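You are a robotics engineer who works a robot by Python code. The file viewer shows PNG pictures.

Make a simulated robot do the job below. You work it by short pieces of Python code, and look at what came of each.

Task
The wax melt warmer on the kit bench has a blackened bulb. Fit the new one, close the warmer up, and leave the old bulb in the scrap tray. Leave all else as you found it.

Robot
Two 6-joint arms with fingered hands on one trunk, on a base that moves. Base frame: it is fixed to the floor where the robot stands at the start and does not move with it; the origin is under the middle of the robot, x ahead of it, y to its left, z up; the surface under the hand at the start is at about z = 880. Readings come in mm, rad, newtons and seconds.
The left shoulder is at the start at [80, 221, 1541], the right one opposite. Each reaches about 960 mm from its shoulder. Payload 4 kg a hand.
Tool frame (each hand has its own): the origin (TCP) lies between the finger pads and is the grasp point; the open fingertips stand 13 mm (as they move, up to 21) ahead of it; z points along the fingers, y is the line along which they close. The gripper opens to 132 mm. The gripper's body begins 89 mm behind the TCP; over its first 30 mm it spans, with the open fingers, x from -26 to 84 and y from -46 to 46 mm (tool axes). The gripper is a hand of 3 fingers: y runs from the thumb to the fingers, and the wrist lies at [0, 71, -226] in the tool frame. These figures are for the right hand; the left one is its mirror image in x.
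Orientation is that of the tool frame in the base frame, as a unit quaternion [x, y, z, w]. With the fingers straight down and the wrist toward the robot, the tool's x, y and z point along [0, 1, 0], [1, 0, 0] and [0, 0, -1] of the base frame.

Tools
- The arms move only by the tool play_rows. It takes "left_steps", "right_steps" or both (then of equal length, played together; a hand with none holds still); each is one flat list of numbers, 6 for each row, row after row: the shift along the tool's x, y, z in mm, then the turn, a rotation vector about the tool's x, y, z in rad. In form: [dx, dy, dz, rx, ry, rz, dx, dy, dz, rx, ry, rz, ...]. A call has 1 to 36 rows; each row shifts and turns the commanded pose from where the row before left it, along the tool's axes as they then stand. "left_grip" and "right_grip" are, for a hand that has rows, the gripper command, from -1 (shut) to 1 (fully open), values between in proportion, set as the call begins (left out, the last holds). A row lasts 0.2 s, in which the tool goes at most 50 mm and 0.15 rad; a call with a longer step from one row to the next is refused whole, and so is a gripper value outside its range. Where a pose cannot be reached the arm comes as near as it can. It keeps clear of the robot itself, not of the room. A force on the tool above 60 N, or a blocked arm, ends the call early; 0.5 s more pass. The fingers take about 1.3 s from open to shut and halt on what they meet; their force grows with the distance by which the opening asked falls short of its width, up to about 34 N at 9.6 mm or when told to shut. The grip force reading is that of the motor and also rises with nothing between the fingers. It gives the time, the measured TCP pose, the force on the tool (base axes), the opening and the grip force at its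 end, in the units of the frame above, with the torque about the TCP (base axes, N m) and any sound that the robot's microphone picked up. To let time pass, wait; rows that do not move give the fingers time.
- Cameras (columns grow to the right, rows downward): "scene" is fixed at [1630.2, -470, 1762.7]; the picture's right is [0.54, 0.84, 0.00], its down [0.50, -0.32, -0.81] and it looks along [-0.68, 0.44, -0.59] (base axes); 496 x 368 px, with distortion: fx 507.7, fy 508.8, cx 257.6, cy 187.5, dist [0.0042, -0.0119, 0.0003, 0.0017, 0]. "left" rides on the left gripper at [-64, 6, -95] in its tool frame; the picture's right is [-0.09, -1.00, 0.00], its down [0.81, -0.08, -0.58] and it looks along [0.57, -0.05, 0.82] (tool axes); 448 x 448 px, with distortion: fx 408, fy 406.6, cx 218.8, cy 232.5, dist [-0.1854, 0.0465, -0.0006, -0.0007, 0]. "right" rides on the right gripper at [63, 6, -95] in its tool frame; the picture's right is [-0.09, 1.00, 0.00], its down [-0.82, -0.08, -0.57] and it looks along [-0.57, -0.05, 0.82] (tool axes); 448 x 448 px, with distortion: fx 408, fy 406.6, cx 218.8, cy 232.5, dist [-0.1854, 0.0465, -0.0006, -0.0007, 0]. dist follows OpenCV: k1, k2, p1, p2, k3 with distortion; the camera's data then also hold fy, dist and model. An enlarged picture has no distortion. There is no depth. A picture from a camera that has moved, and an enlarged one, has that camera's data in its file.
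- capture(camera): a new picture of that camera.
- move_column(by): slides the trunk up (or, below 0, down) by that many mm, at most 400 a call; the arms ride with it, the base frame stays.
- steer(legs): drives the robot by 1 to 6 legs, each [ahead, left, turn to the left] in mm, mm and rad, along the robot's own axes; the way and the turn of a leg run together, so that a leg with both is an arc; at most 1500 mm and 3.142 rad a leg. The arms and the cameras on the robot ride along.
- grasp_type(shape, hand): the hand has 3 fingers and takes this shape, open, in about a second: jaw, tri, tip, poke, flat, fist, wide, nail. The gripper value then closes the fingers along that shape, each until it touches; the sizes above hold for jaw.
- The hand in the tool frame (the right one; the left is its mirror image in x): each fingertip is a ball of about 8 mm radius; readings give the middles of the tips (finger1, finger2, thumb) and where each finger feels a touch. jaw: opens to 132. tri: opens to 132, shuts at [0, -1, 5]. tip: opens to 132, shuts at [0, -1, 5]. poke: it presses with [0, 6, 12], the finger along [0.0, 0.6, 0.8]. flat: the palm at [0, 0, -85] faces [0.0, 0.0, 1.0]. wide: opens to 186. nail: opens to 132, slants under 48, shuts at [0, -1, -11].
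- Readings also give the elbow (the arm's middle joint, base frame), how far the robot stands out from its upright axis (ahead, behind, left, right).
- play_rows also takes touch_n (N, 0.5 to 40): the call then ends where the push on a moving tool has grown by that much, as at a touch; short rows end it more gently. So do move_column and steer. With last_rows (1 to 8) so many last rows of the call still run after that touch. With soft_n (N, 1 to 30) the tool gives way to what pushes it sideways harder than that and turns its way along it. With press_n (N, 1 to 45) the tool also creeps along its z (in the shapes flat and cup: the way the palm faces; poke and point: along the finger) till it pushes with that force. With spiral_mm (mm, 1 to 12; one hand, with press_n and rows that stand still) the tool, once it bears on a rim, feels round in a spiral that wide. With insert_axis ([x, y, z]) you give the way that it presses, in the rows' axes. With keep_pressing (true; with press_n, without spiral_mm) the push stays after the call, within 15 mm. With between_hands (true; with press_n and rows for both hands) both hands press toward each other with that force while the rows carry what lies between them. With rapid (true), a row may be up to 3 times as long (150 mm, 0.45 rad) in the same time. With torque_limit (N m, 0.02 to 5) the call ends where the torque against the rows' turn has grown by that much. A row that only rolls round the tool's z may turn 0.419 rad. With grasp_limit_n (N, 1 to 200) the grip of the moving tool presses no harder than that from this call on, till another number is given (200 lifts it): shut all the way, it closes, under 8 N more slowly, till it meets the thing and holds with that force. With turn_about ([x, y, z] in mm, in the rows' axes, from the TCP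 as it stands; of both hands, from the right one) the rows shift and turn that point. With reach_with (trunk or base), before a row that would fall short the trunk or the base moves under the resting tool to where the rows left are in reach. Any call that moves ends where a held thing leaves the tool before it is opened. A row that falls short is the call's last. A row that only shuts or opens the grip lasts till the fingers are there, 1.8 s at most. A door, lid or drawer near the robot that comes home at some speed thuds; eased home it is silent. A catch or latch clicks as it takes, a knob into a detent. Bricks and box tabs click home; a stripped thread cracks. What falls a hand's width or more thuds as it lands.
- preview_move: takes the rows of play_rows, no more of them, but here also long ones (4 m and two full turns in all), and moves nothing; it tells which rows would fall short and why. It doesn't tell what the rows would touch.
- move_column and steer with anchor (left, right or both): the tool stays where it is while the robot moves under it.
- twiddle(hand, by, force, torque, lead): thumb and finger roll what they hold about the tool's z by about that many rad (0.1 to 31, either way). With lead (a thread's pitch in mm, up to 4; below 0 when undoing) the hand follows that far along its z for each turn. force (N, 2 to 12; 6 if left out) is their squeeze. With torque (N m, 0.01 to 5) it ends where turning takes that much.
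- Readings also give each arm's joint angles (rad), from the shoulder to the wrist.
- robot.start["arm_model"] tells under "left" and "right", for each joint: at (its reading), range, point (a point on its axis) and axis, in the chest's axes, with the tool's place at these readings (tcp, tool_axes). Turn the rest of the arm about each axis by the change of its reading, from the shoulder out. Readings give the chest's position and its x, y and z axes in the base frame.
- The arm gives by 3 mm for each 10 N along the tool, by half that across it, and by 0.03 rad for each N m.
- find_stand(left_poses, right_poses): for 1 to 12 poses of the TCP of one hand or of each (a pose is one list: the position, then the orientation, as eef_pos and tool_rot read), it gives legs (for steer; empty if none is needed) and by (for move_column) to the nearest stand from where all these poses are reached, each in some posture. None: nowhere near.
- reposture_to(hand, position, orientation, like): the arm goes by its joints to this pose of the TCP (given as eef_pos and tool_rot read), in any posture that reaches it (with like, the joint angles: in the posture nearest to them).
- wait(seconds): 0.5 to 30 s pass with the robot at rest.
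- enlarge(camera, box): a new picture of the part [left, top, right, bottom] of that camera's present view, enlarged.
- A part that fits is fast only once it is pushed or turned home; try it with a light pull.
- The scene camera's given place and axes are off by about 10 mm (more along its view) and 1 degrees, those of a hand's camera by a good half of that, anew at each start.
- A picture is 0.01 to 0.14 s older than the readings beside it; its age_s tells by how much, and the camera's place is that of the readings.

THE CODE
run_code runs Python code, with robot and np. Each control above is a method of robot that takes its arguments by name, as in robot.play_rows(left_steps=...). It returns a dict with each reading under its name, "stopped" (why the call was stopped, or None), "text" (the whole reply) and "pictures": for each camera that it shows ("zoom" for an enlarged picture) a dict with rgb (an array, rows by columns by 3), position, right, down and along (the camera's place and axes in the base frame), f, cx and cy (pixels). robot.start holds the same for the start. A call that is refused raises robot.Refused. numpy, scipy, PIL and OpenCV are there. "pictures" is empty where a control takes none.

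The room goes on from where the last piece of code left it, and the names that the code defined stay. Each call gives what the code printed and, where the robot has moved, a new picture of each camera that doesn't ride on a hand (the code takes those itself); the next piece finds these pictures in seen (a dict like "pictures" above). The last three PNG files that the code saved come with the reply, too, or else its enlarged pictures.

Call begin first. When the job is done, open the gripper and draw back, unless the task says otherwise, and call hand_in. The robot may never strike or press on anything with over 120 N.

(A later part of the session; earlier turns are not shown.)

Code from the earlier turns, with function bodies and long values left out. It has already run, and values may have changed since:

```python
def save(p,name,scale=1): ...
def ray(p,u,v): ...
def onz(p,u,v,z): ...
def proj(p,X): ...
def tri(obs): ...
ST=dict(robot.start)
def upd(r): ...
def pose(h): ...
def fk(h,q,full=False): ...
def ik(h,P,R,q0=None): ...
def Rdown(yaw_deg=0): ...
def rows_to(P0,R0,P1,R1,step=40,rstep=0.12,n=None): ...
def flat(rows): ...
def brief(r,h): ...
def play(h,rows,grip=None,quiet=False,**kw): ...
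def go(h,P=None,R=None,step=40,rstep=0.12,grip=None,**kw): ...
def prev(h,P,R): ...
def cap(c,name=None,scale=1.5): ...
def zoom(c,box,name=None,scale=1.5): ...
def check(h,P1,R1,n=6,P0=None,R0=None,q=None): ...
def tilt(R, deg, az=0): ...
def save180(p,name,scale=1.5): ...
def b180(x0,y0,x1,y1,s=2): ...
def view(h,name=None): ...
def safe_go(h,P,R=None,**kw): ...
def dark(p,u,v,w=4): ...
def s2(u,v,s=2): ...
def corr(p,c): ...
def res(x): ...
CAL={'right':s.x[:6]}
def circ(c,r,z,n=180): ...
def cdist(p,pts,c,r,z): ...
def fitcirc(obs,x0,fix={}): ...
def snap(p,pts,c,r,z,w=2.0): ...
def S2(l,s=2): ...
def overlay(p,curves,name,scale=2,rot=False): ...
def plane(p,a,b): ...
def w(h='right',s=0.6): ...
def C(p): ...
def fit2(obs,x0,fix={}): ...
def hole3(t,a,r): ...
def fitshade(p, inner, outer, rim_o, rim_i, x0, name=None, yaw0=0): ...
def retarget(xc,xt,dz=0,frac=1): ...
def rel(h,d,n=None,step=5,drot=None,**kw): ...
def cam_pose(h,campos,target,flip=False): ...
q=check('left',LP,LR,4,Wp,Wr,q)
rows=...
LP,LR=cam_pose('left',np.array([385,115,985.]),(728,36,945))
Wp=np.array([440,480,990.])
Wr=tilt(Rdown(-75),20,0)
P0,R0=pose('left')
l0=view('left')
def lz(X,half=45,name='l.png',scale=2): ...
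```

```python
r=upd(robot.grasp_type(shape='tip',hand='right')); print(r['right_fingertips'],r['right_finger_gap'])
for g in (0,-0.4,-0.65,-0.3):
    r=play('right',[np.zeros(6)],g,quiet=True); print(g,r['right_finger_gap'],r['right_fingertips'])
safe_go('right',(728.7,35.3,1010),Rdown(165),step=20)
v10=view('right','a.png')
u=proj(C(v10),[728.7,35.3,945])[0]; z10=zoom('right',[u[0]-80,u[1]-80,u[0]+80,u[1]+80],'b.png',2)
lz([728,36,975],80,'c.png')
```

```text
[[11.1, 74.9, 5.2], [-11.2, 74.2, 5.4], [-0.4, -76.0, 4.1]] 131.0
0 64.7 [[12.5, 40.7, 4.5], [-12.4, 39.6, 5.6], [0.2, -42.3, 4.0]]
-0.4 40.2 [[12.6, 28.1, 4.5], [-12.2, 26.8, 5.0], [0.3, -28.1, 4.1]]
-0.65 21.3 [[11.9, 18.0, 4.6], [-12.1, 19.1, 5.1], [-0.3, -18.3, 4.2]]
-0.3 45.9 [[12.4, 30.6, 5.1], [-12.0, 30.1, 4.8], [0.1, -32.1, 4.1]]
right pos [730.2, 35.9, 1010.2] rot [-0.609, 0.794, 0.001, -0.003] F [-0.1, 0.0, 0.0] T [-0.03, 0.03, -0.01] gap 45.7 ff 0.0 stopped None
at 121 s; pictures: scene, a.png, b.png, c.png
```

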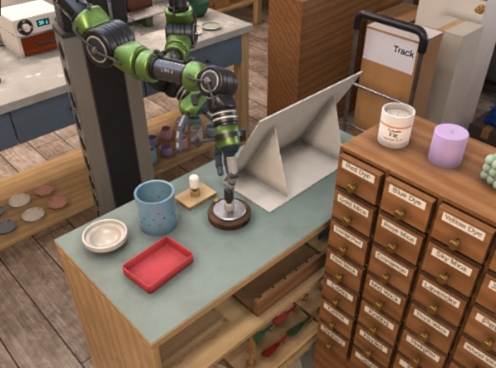

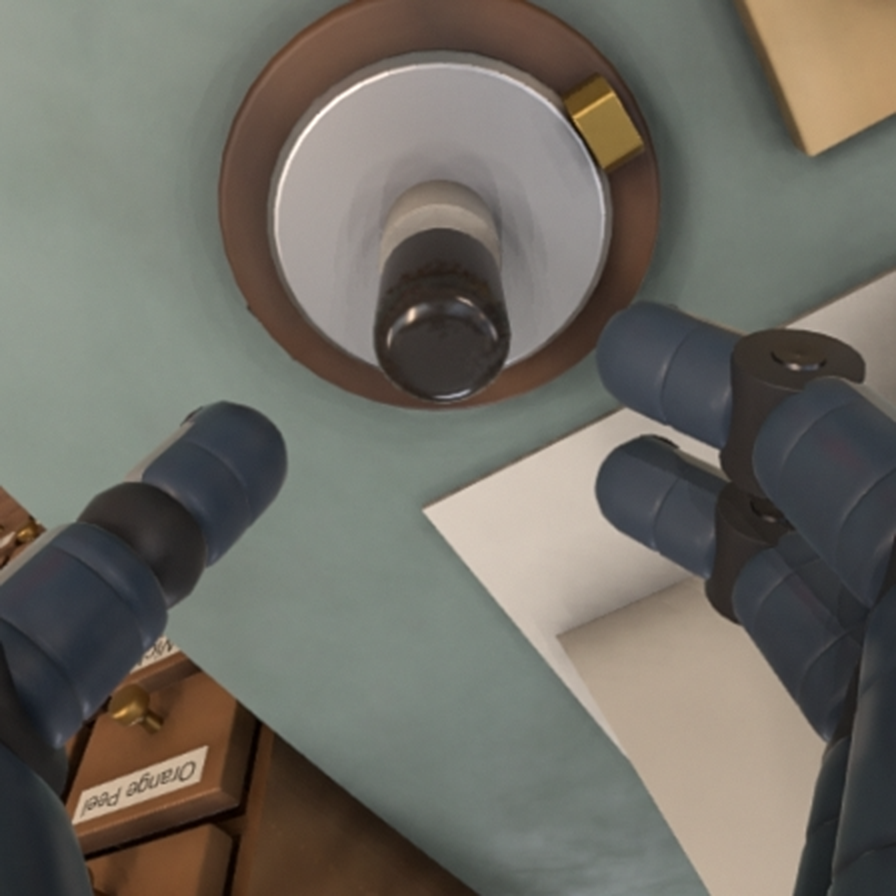

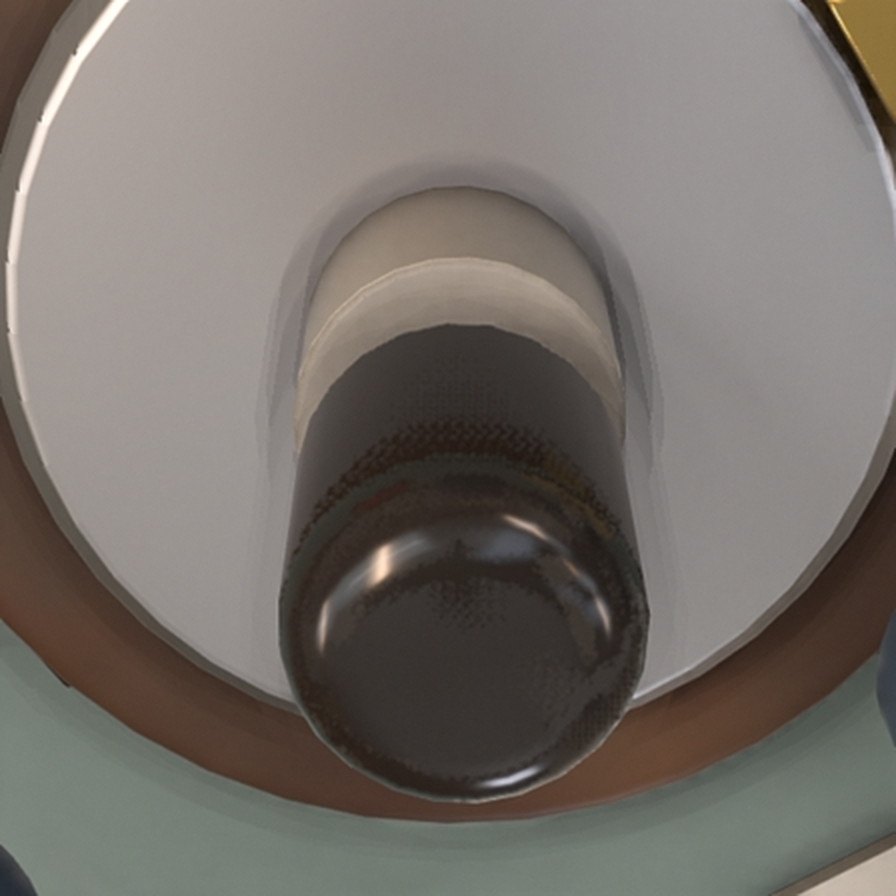

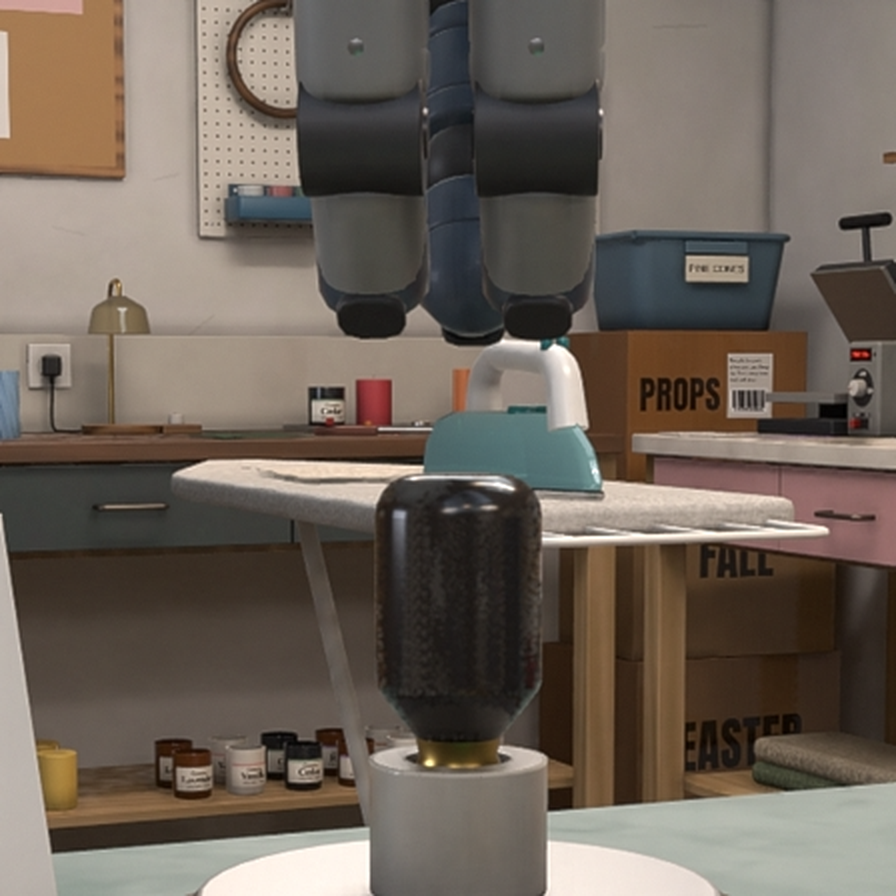

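```python
r=rel('right',[-1.5,-0.4,-47],step=5,touch_n=3); assert not r['stopped']
view('right','a.png')
r=play('right',[np.zeros(6)],-1,grasp_limit_n=6); r=w(); print(r['right_fingertips']); print(r['text'].split('right_elbow')[1][:150])
OLD_P,OLD_R=pose('right'); old_ref=view('right','b.png'); l_old_grip=lz([728,36,945],70,'c.png')
```

```text
right pos [729.4, 36.5, 963.5] rot [-0.609, 0.794, 0.001, -0.003] F [0.0, -0.3, -0.1] T [0.0, -0.01, -0.04] gap 45.7 ff 0.0 stopped None
right pos [729.6, 36.4, 963.0] rot [-0.609, 0.793, 0.002, -0.004] F [1.1, 0.2, -0.5] T [0.03, 0.0, 0.01] gap 18.6 ff 5.9 stopped None
   right_touch [[6.8, 9.0, 4.6], [-8.7, 10.0, 4.8], [0.2, -13.4, 4.1]]
pos [729.6, 36.4, 963.0] meanF [1.09, 0.05, -0.16] T [-0.02, -0.03, 0.0] gap 18.6 ff 5.7 touch [[6.3, 8.6, 4.5], [-8.4, 10.2, 4.6], [0.4, -13.1, 3.6]]
[[12.1, 14.2, 4.1], [-11.6, 16.5, 5.1], [0.1, -20.2, 4.2]]
: [355.8, -90.3, 1269.4]
trunk travel left (down, up): [-744.0, 96.0]
robot x, y, heading: [2.4, -1.7, -0.006]
stands out: [793.0, 290.0, 330.0, 315.0
at 126 s; pictures: scene, a.png, b.png, c.png
```

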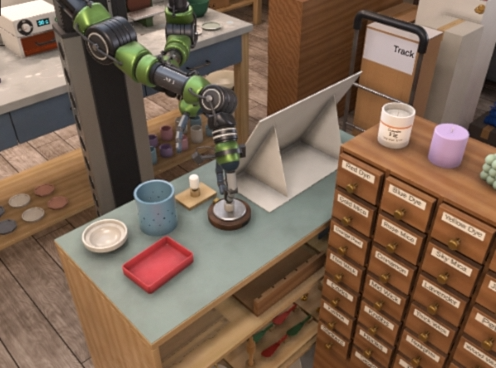

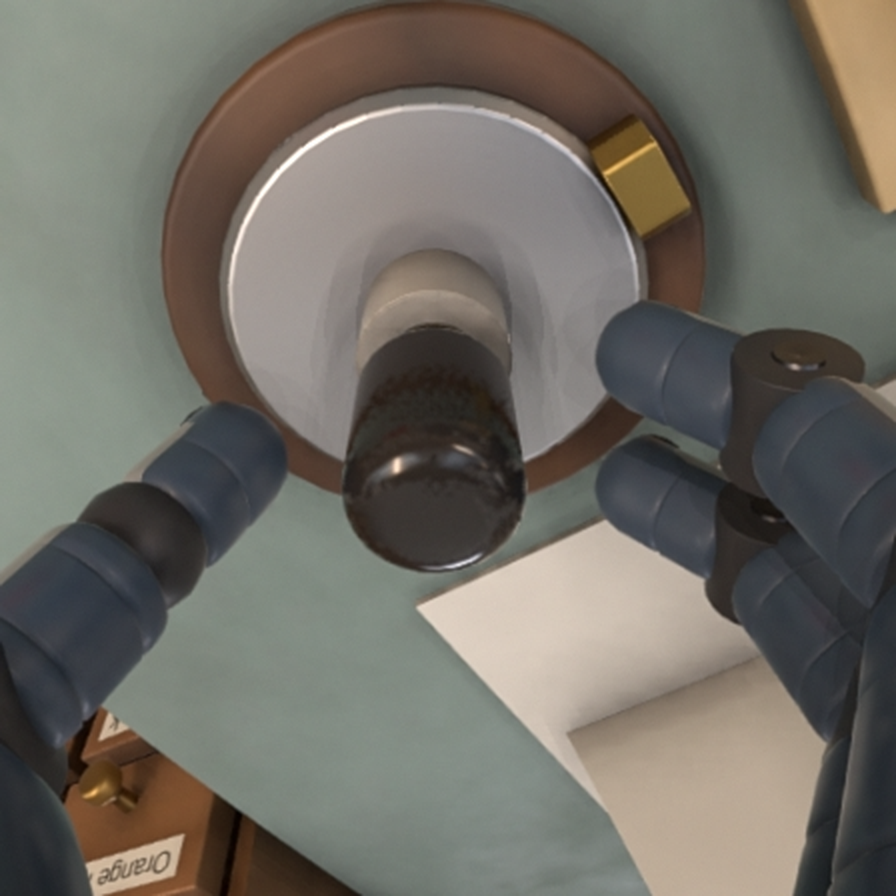

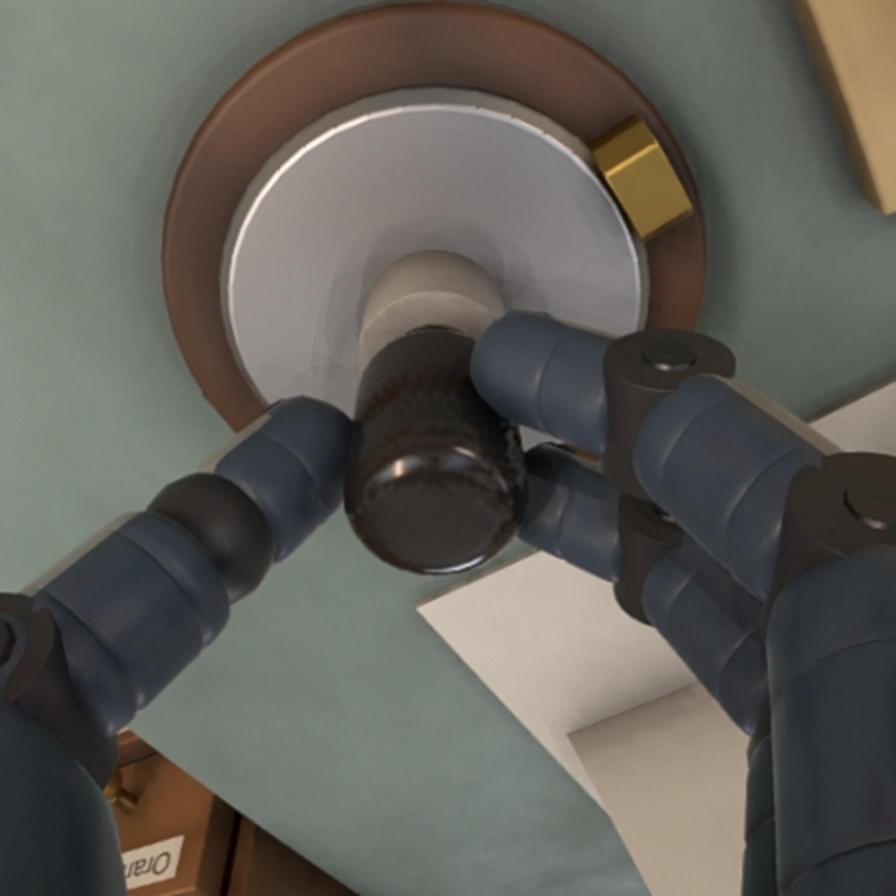

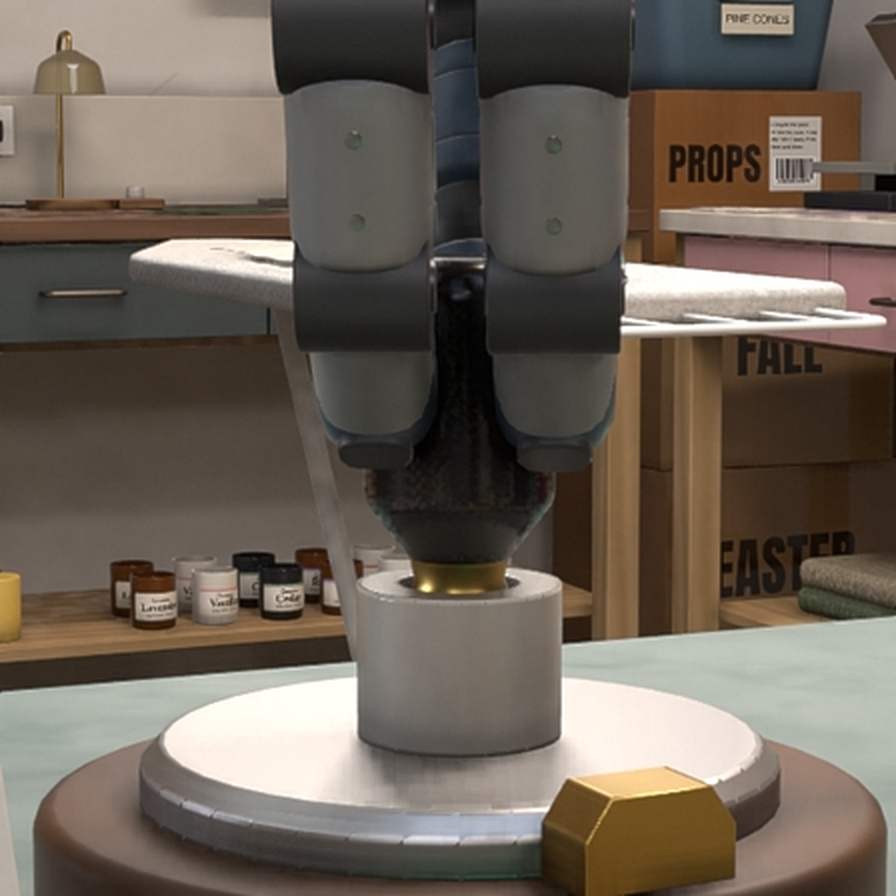

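```python
r=rel('right',[0,0,5],n=10,touch_n=2.2); r=w()
lz([728,36,925],80,'c.png'); view('right','b.png')
```

```text
right pos [729.4, 36.0, 963.2] rot [-0.609, 0.794, 0.001, -0.003] F [1.3, 0.2, -0.3] T [0.02, 0.0, 0.01] gap 18.4 ff 5.7 stopped stopped in row 7 (right hand): the force on the tool changed by as much as was asked; the commanded pose now lies on the row's line, as far along as the tool got
   right_touch [[7.1, 9.0, 5.3], [-9.3, 10.7, 5.1], [-0.2, -13.0, 3.8]]
pos [729.4, 36.0, 963.1] meanF [1.21, -0.27, 0.01] T [0.04, 0.02, 0.03] gap 18.4 ff 6.1 touch [[6.8, 9.4, 4.7], [-9.0, 10.1, 4.7], [0.5, -12.5, 3.6]]
at 128 s; pictures: scene, c.png, b.png
```

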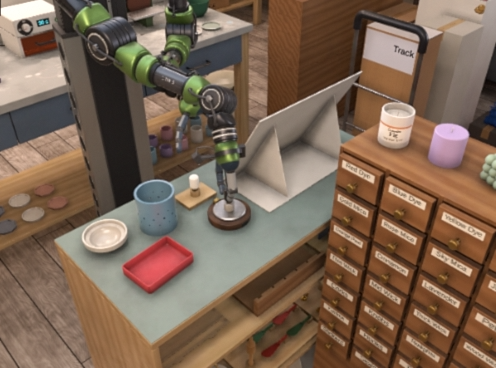

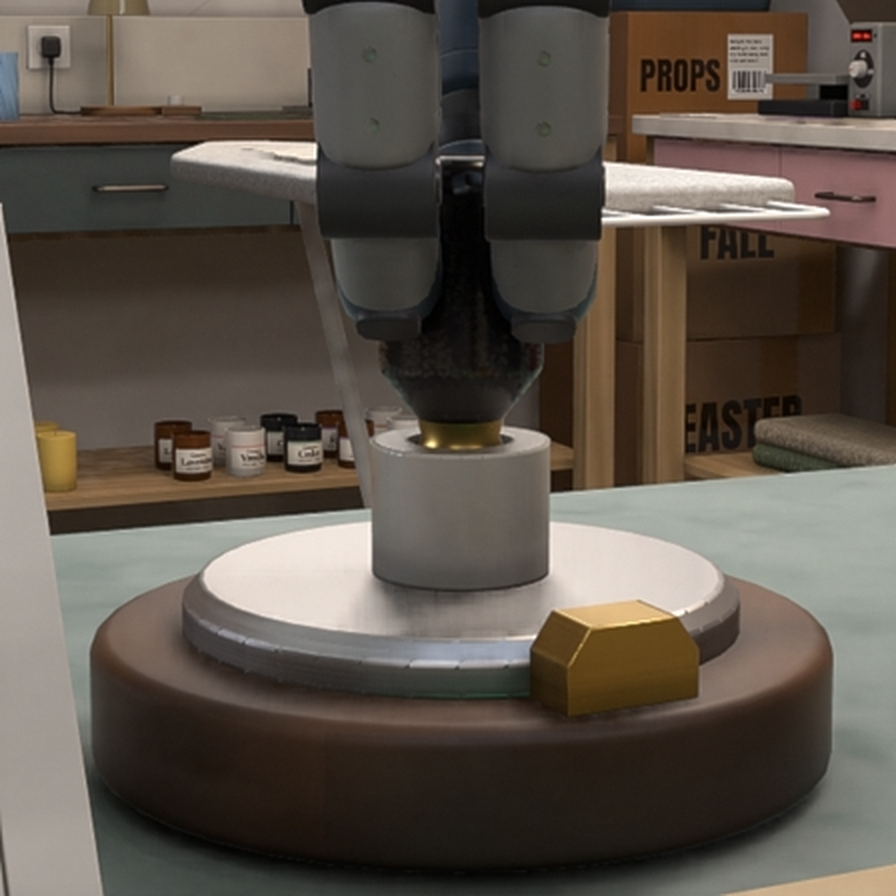

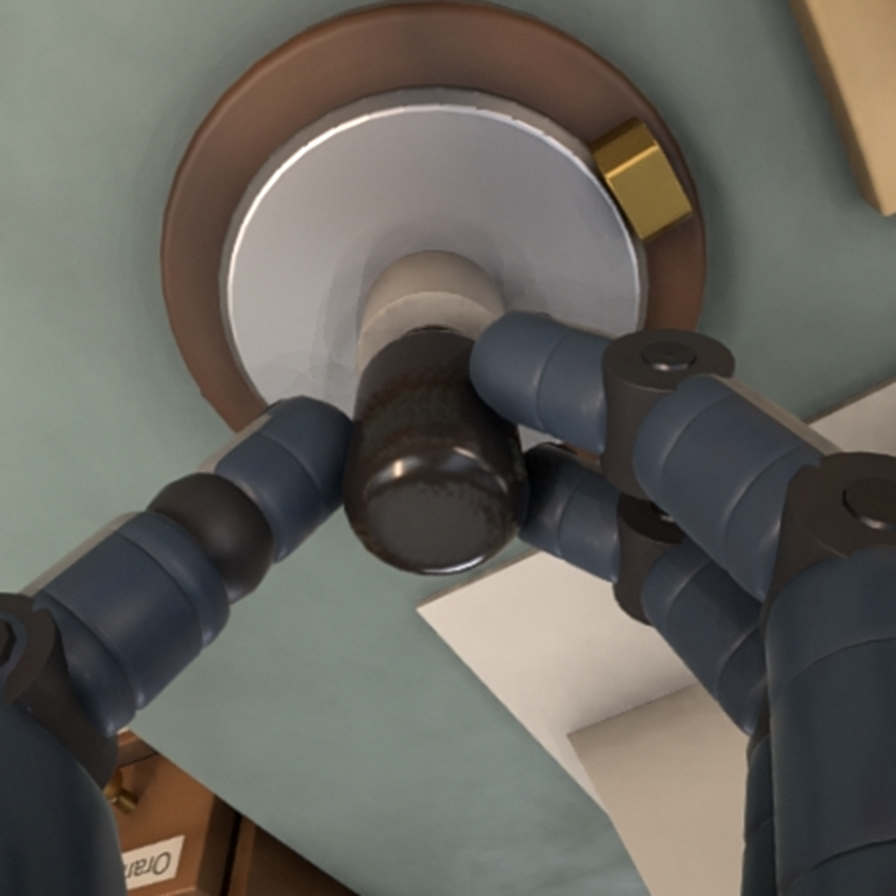

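```python
def short(r):
    print('\n'.join(l for l in r['text'].split('\n') if not l.startswith(('left_','chest','trunk','robot x','stands','right_joint','right_elbow','right_shape'))))
r=upd(robot.twiddle(hand='right',by=-1.5,force=6,lead=-2.5)); short(r)
lz([728,36,925],80,'c.png'); view('right','b.png')
```

```text
clock: 130.7
right_eef_pos: [729.5, 36.2, 963.3]
right_tool_rot: [-0.609, 0.793, 0.002, -0.004]
right_ft_force: [0.7, -1.1, -0.4]
right_mean force: [1.1, -0.4, 0.0]
right_torque: [0.0, 0.02, 0.0]
right_finger_gap: 18.3
right_finger_force: 6.1
right_fingertips: [[12.1, 12.1, 5.3], [-11.6, 16.5, 5.1], [0.1, -20.2, 4.2]]
right_touch: [[7.0, 9.2, 5.0], [-8.9, 10.1, 4.4], [-0.4, -13.2, 3.6]]
fingers rolled: 0.0
strokes: 0
stopped: the wrist has no room to roll
at 131 s; pictures: scene, c.png, b.png
```

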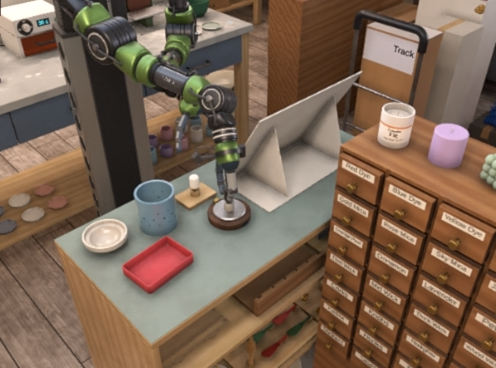

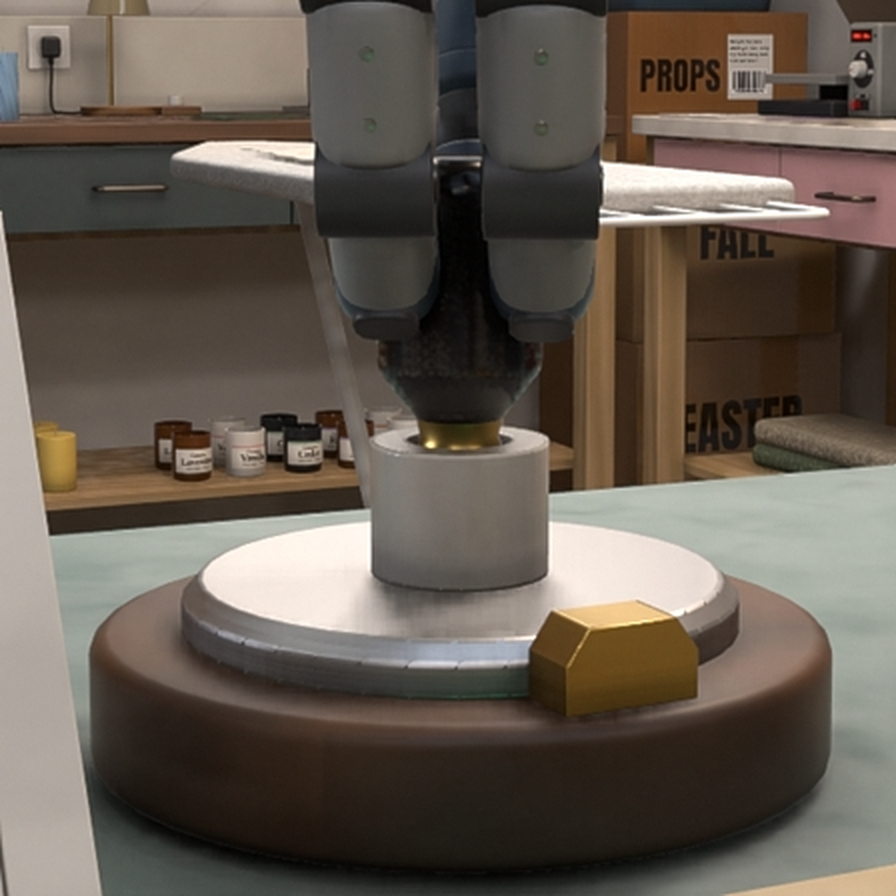

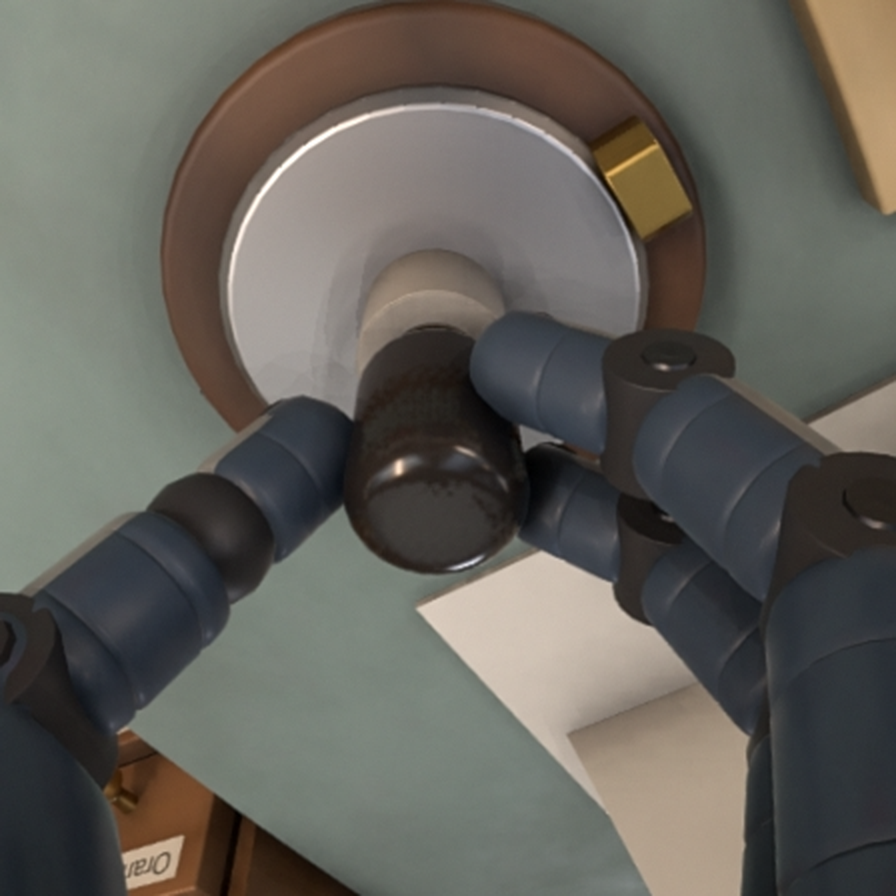

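```python
play('right',[np.zeros(6)],-0.42)
play('right',[[-1.3,-0.5,0,0,0,0],np.zeros(6)])
for sgn in (1,-1):
    print(robot.preview_move(right_steps=flat([[0,0,0,0,0,sgn*np.radians(5)]]*14))['text'][:300])
print(ST['right_joint angles'])
for yaw in (120,135,165,195,205):
    q,e=ik('right',pose('right')[0],Rdown(yaw)); print(yaw,q.round(2),round(e,1),np.array(fk('right',q,True)[2])[[4,5,6]].round())
```

```text
right pos [729.6, 36.7, 964.0] rot [-0.609, 0.794, 0.001, -0.003] F [-0.4, 0.7, 0.5] T [-0.01, -0.01, -0.03] gap 38.0 ff 0.1 stopped None
right pos [728.9, 36.0, 964.0] rot [-0.609, 0.794, 0.001, -0.003] F [0.6, -0.5, 0.4] T [-0.02, -0.01, 0.01] gap 38.0 ff 0.2 stopped None
right hand would fall short: row 7, 9, 10, 12, 14 (row 7: the arm is stretched; short by 2.0 mm and 0.07 rad; the last pose is in reach with the trunk moved by -250.0 mm; with reach_with the robot looks for a place from which the rows are in reach)
right fingertips at the last pose, as now bent (bas
right hand would fall short: row 7, 8, 9, 10, 11, 12, 13, 14 (row 7: joint 6 at its end (1 is at the shoulder); short by 2.0 mm and 0.052 rad; another posture of the arm reaches the last pose; with reach_with the robot looks for a place from which the rows are in reach)
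right fingertips at the last 
[-0.443, 0.85, 0.0, 0.592, -0.538, -0.951, -2.231]
120 [-0.47  1.05  0.    0.21 -0.74 -1.23 -1.37] 23.2 [[ 467.  -22. 1267.]
 [ 664.   79. 1196.]
 [ 691.   43. 1142.]]
135 [-0.47  1.04  0.    0.21 -0.75 -1.09 -1.58] 12.0 [[ 467.  -24. 1265.]
 [ 664.   77. 1192.]
 [ 698.   46. 1139.]]
165 [-0.44  0.87  0.    0.55 -0.55 -0.93 -2.22] 0.0 [[ 453.  -44. 1224.]
 [ 660.   54. 1190.]
 [ 704.   43. 1136.]]
195 [-0.39  0.78  0.    0.73 -0.11 -0.81 -2.97] 0.0 [[ 446.  -71. 1205.]
 [ 660.   18. 1190.]
 [ 704.   29. 1136.]]
205 [-0.41  1.11  0.    0.03 -0.16 -0.5  -3.  ] 25.5 [[ 481.  -48. 1281.]
 [ 676.   35. 1186.]
 [ 717.   47. 1131.]]
at 133 s; pictures: scene
```

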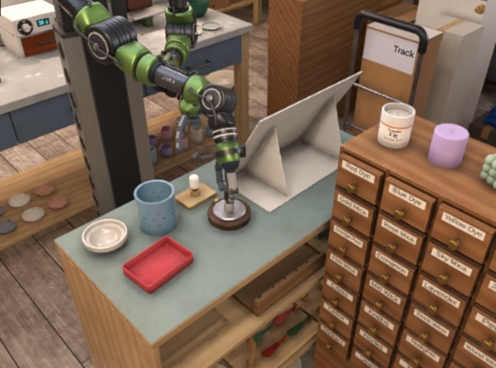

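```python
rel('right',[0,0,40],step=8)
r=upd(robot.move_column(by=-70,anchor='both')); print(r['text'])
```

```text
right pos [729.2, 37.4, 1002.8] rot [-0.609, 0.794, 0.001, -0.003] F [0.0, -0.6, 0.2] T [0.01, 0.0, 0.02] gap 38.0 ff 0.1 stopped None
clock: 135.6
left_eef_pos: [495.7, 89.7, 973.3]
left_tool_rot: [0.9, -0.144, 0.411, 0.024]
left_ft_force: [-0.6, 0.3, -0.6]
left_torque: [0.02, 0.03, -0.01]
left_finger_gap: 131.7
left_finger_force: 0.0
left_shape: jaw
left_fingertips: [[-12.4, 73.4, 5.6], [12.5, 73.9, 5.2], [-0.2, -74.8, 3.4]]
left_joint angles: [-0.621, -0.255, 0.0, 2.131, -1.004, -1.405, -1.016]
left_elbow: [30.8, 255.5, 1050.5]
right_eef_pos: [729.8, 36.9, 1004.7]
right_tool_rot: [-0.609, 0.794, 0.001, -0.003]
right_ft_force: [0.1, -0.2, -0.8]
right_torque: [-0.01, -0.02, 0.0]
right_finger_gap: 38.0
right_finger_force: 0.0
right_shape: tip
right_fingertips: [[12.1, 27.0, 4.8], [-12.2, 26.5, 5.2], [0.2, -27.8, 4.1]]
right_joint angles: [-0.443, 0.815, 0.0, 0.976, -0.454, -1.258, -2.414]
right_elbow: [349.1, -91.6, 1193.9]
trunk travel left (down, up): [-674.0, 166.0]
robot x, y, heading: [2.4, -1.7, -0.006]
stands out: [798.0, 290.0, 330.0, 315.0]
chest position: [2.9, 1.8, 1422.7]
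chest axes: [[1.0, 0.0, -0.0026], [0.0, 1.0, -0.0006], [0.0026, 0.0006, 1.0]]
at 136 s; pictures: scene
```

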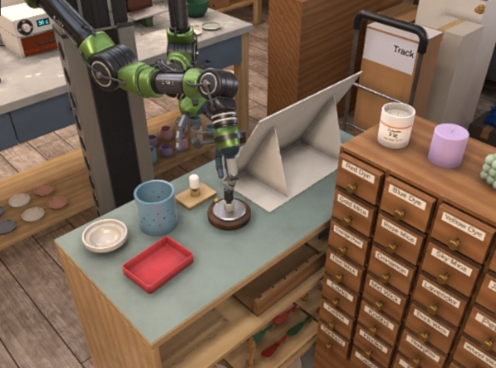

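```python
def yaw_of(h='right'):
    y=pose(h)[1].apply([0,1,0]); return np.degrees(np.arctan2(y[1],y[0]))%360
def roll(deg,n,dz=0,grip=None,quiet=True,pad=0,**kw):
    # deg>0: anticlockwise from above; dz>0: up
    return play('right',[[0,0,-dz/n,0,0,-np.radians(deg)/n]]*n+[np.zeros(6)]*pad,grip,quiet=quiet,**kw)
r=roll(-30,5,touch_n=4); print(r['stopped'],pose('right')[0],yaw_of(),r['right_joint angles'])
zoom('scene',[170,60,330,230],'a.png')
r=rel('right',[0,0,-40],step=5,touch_n=3); assert not r['stopped']
print(pose('right')[0],yaw_of(),r['right_joint angles'])
zoom('scene',[170,60,330,230],'b.png'); view('right','c.png')
for d in (-10,55):
    print(robot.preview_move(right_steps=flat([[0,0,0,0,0,-np.radians(d)/11]]*11))['text'][:300])
```

```text
None [ 729.4   38.6 1003.4] 135.0285087452776 [-0.476, 0.948, 0.0, 0.719, -0.663, -1.447, -1.871]
right pos [731.4, 36.3, 964.5] rot [-0.383, 0.924, 0.002, 0.001] F [-0.3, 0.0, 0.9] T [0.02, 0.01, 0.0] gap 38.0 ff 0.1 stopped None
[731.4  36.3 964.5] 135.0285087452776 [-0.475, 0.969, 0.0, 0.564, -0.679, -1.339, -1.787]
every row is in reach
right fingertips at the last pose, as now bent (base frame): [[704.0, 52.0, 959.0], [723.0, 66.0, 959.0], [745.0, 14.0, 960.0]]
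every row is in reach
right fingertips at the last pose, as now bent (base frame): [[705.0, 21.0, 959.0], [700.0, 44.0, 959.0], [757.0, 42.0, 960.0]]
at 139 s; pictures: scene, a.png, b.png, c.png
```

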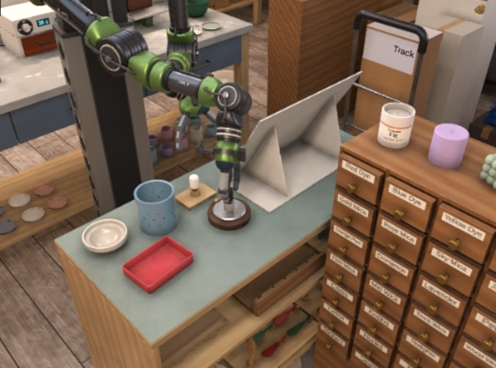

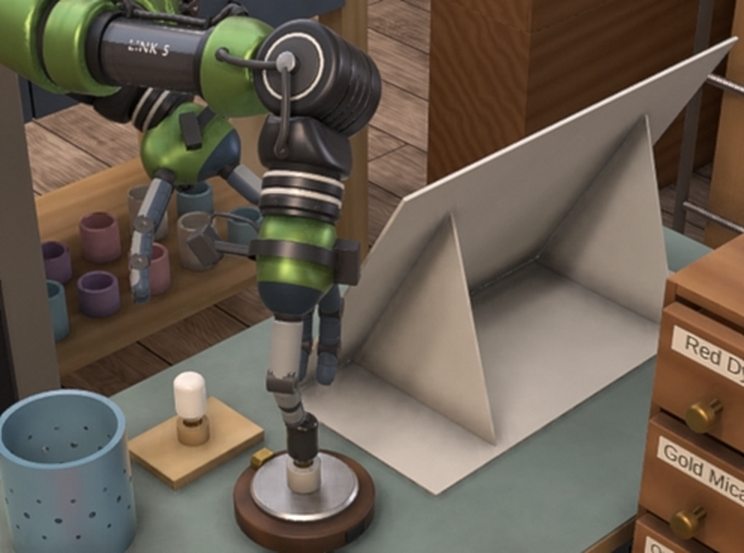

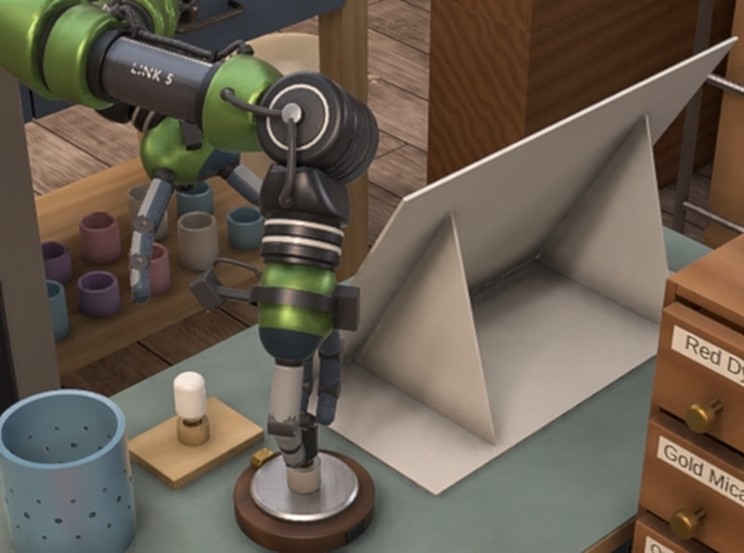

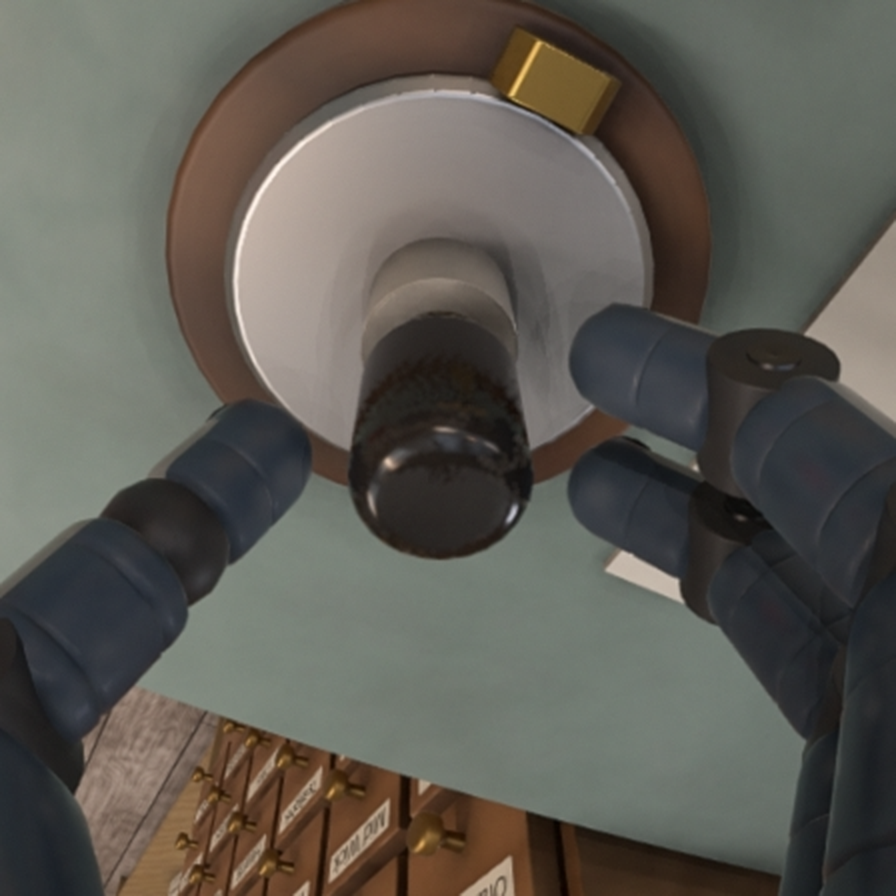

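```python
r=play('right',[np.zeros(6)],-1,grasp_limit_n=8); r=w()
k0=lz([728,36,925],80,'a.png')
r=roll(25,8,dz=0.15,torque_limit=0.15,quiet=False); r=w(); print(yaw_of())
k1=lz([728,36,925],80,'b.png'); view('right','c.png')
```

```text
right pos [729.8, 36.7, 965.0] rot [-0.383, 0.924, 0.002, 0.0] F [0.7, 0.1, 0.1] T [0.01, 0.0, 0.02] gap 20.3 ff 8.1 stopped None
   right_touch [[7.9, 11.2, 5.7], [-6.8, 10.9, 4.5], [0.5, -11.0, 4.9]]
pos [729.4, 36.6, 964.3] meanF [0.55, -0.86, -0.2] T [-0.03, -0.03, 0.03] gap 19.9 ff 8.3 touch [[7.9, 11.1, 4.8], [-7.0, 12.0, 4.5], [1.6, -12.4, 3.6]]
right pos [728.9, 36.1, 964.4] rot [-0.575, 0.818, 0.001, -0.001] F [-0.4, -0.9, -0.3] T [0.0, 0.02, -0.06] gap 19.6 ff 8.6 stopped None
   right_touch [[9.2, 10.5, 4.9], [-7.0, 11.9, 5.7], [0.2, -12.1, 4.5]]
pos [729.2, 36.7, 965.1] meanF [0.44, -0.56, 0.14] T [-0.03, 0.02, -0.07] gap 19.6 ff 7.8 touch [[9.0, 10.2, 5.7], [-6.3, 11.6, 4.4], [0.0, -11.8, 3.7]]
160.20931984938505
at 145 s; pictures: scene, a.png, b.png, c.png
```

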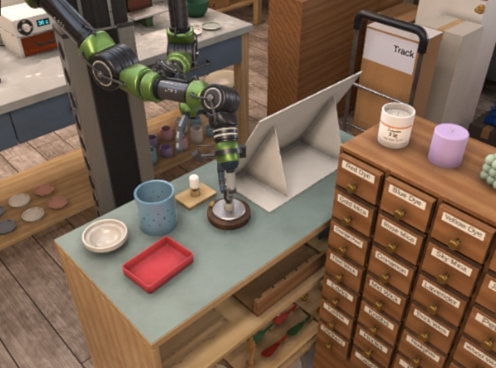

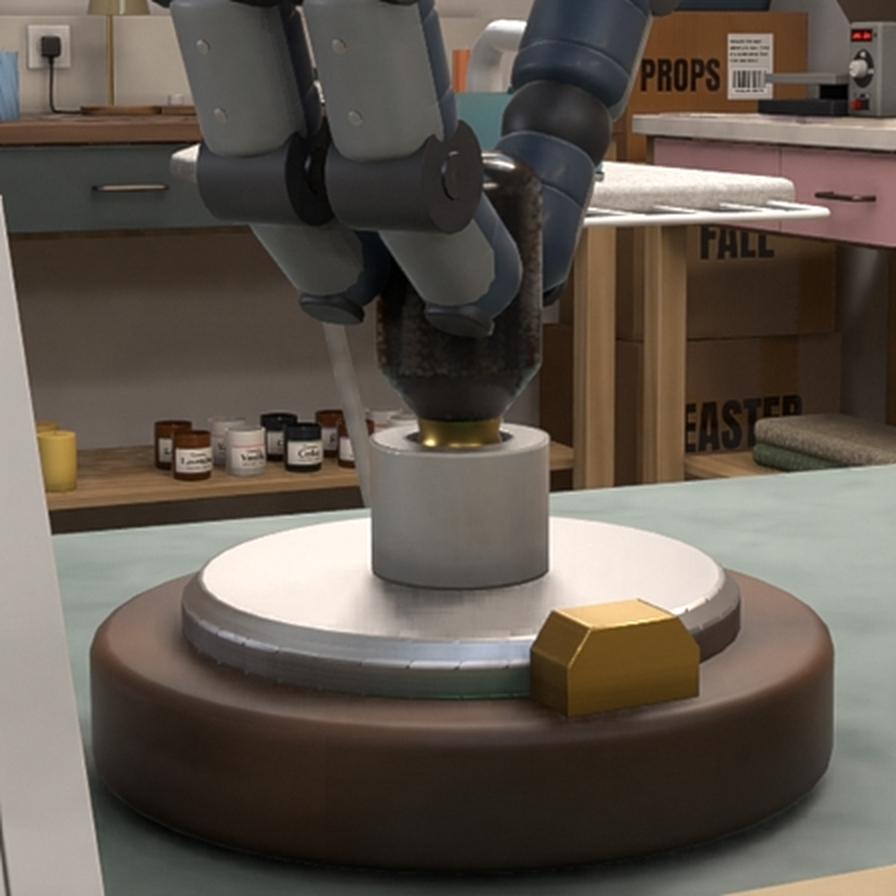

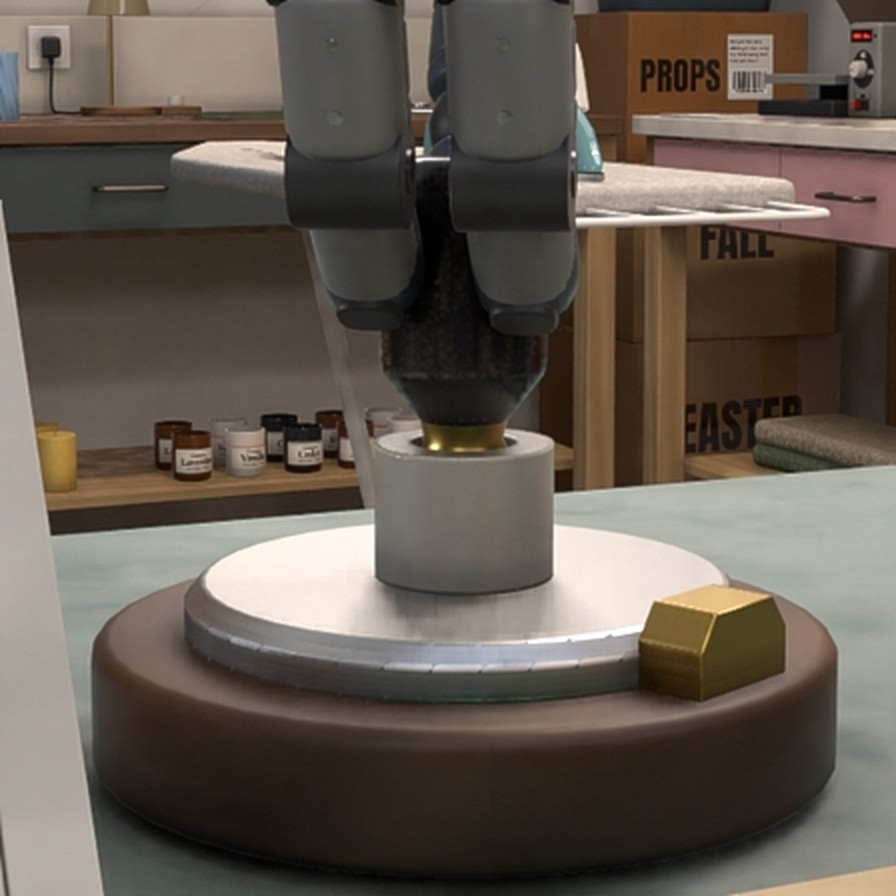

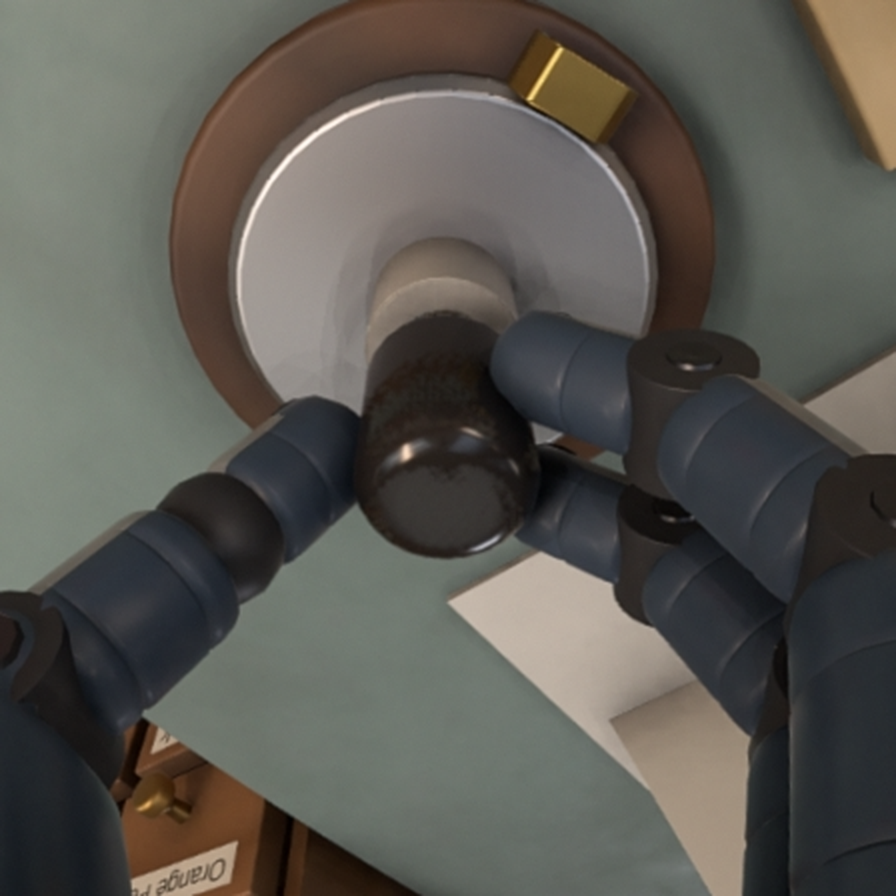

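```python
r=roll(-25,8,dz=-0.15,torque_limit=0.2,quiet=False); r=w(); print(yaw_of())
k2=lz([728,36,925],80,'a.png')
r=upd(robot.grasp_type(shape='poke',hand='left')); print(r['left_fingertips'])
zoom('scene',[150,70,260,180],'b.png'); save180(cap('left'),'c.png',2)
```

```text
right pos [728.5, 36.7, 963.1] rot [-0.385, 0.923, -0.002, 0.001] F [-1.9, 0.0, 1.0] T [0.0, 0.02, 0.08] gap 19.5 ff 7.8 stopped None
   right_touch [[6.7, 10.6, 4.6], [-8.5, 10.5, 5.4], [-1.0, -10.7, 2.9]]
pos [728.6, 36.7, 963.1] meanF [-2.2, 0.28, 0.37] T [0.05, 0.03, 0.03] gap 19.5 ff 7.5 touch [[6.9, 10.8, 4.9], [-7.3, 12.7, 5.1], [-1.5, -10.7, 2.8]]
135.1786584094841
[[-12.1, 12.7, -18.5], [11.9, 12.6, -18.9], [0.2, 25.6, -11.0]]
at 150 s; pictures: scene, a.png, b.png, c.png
```

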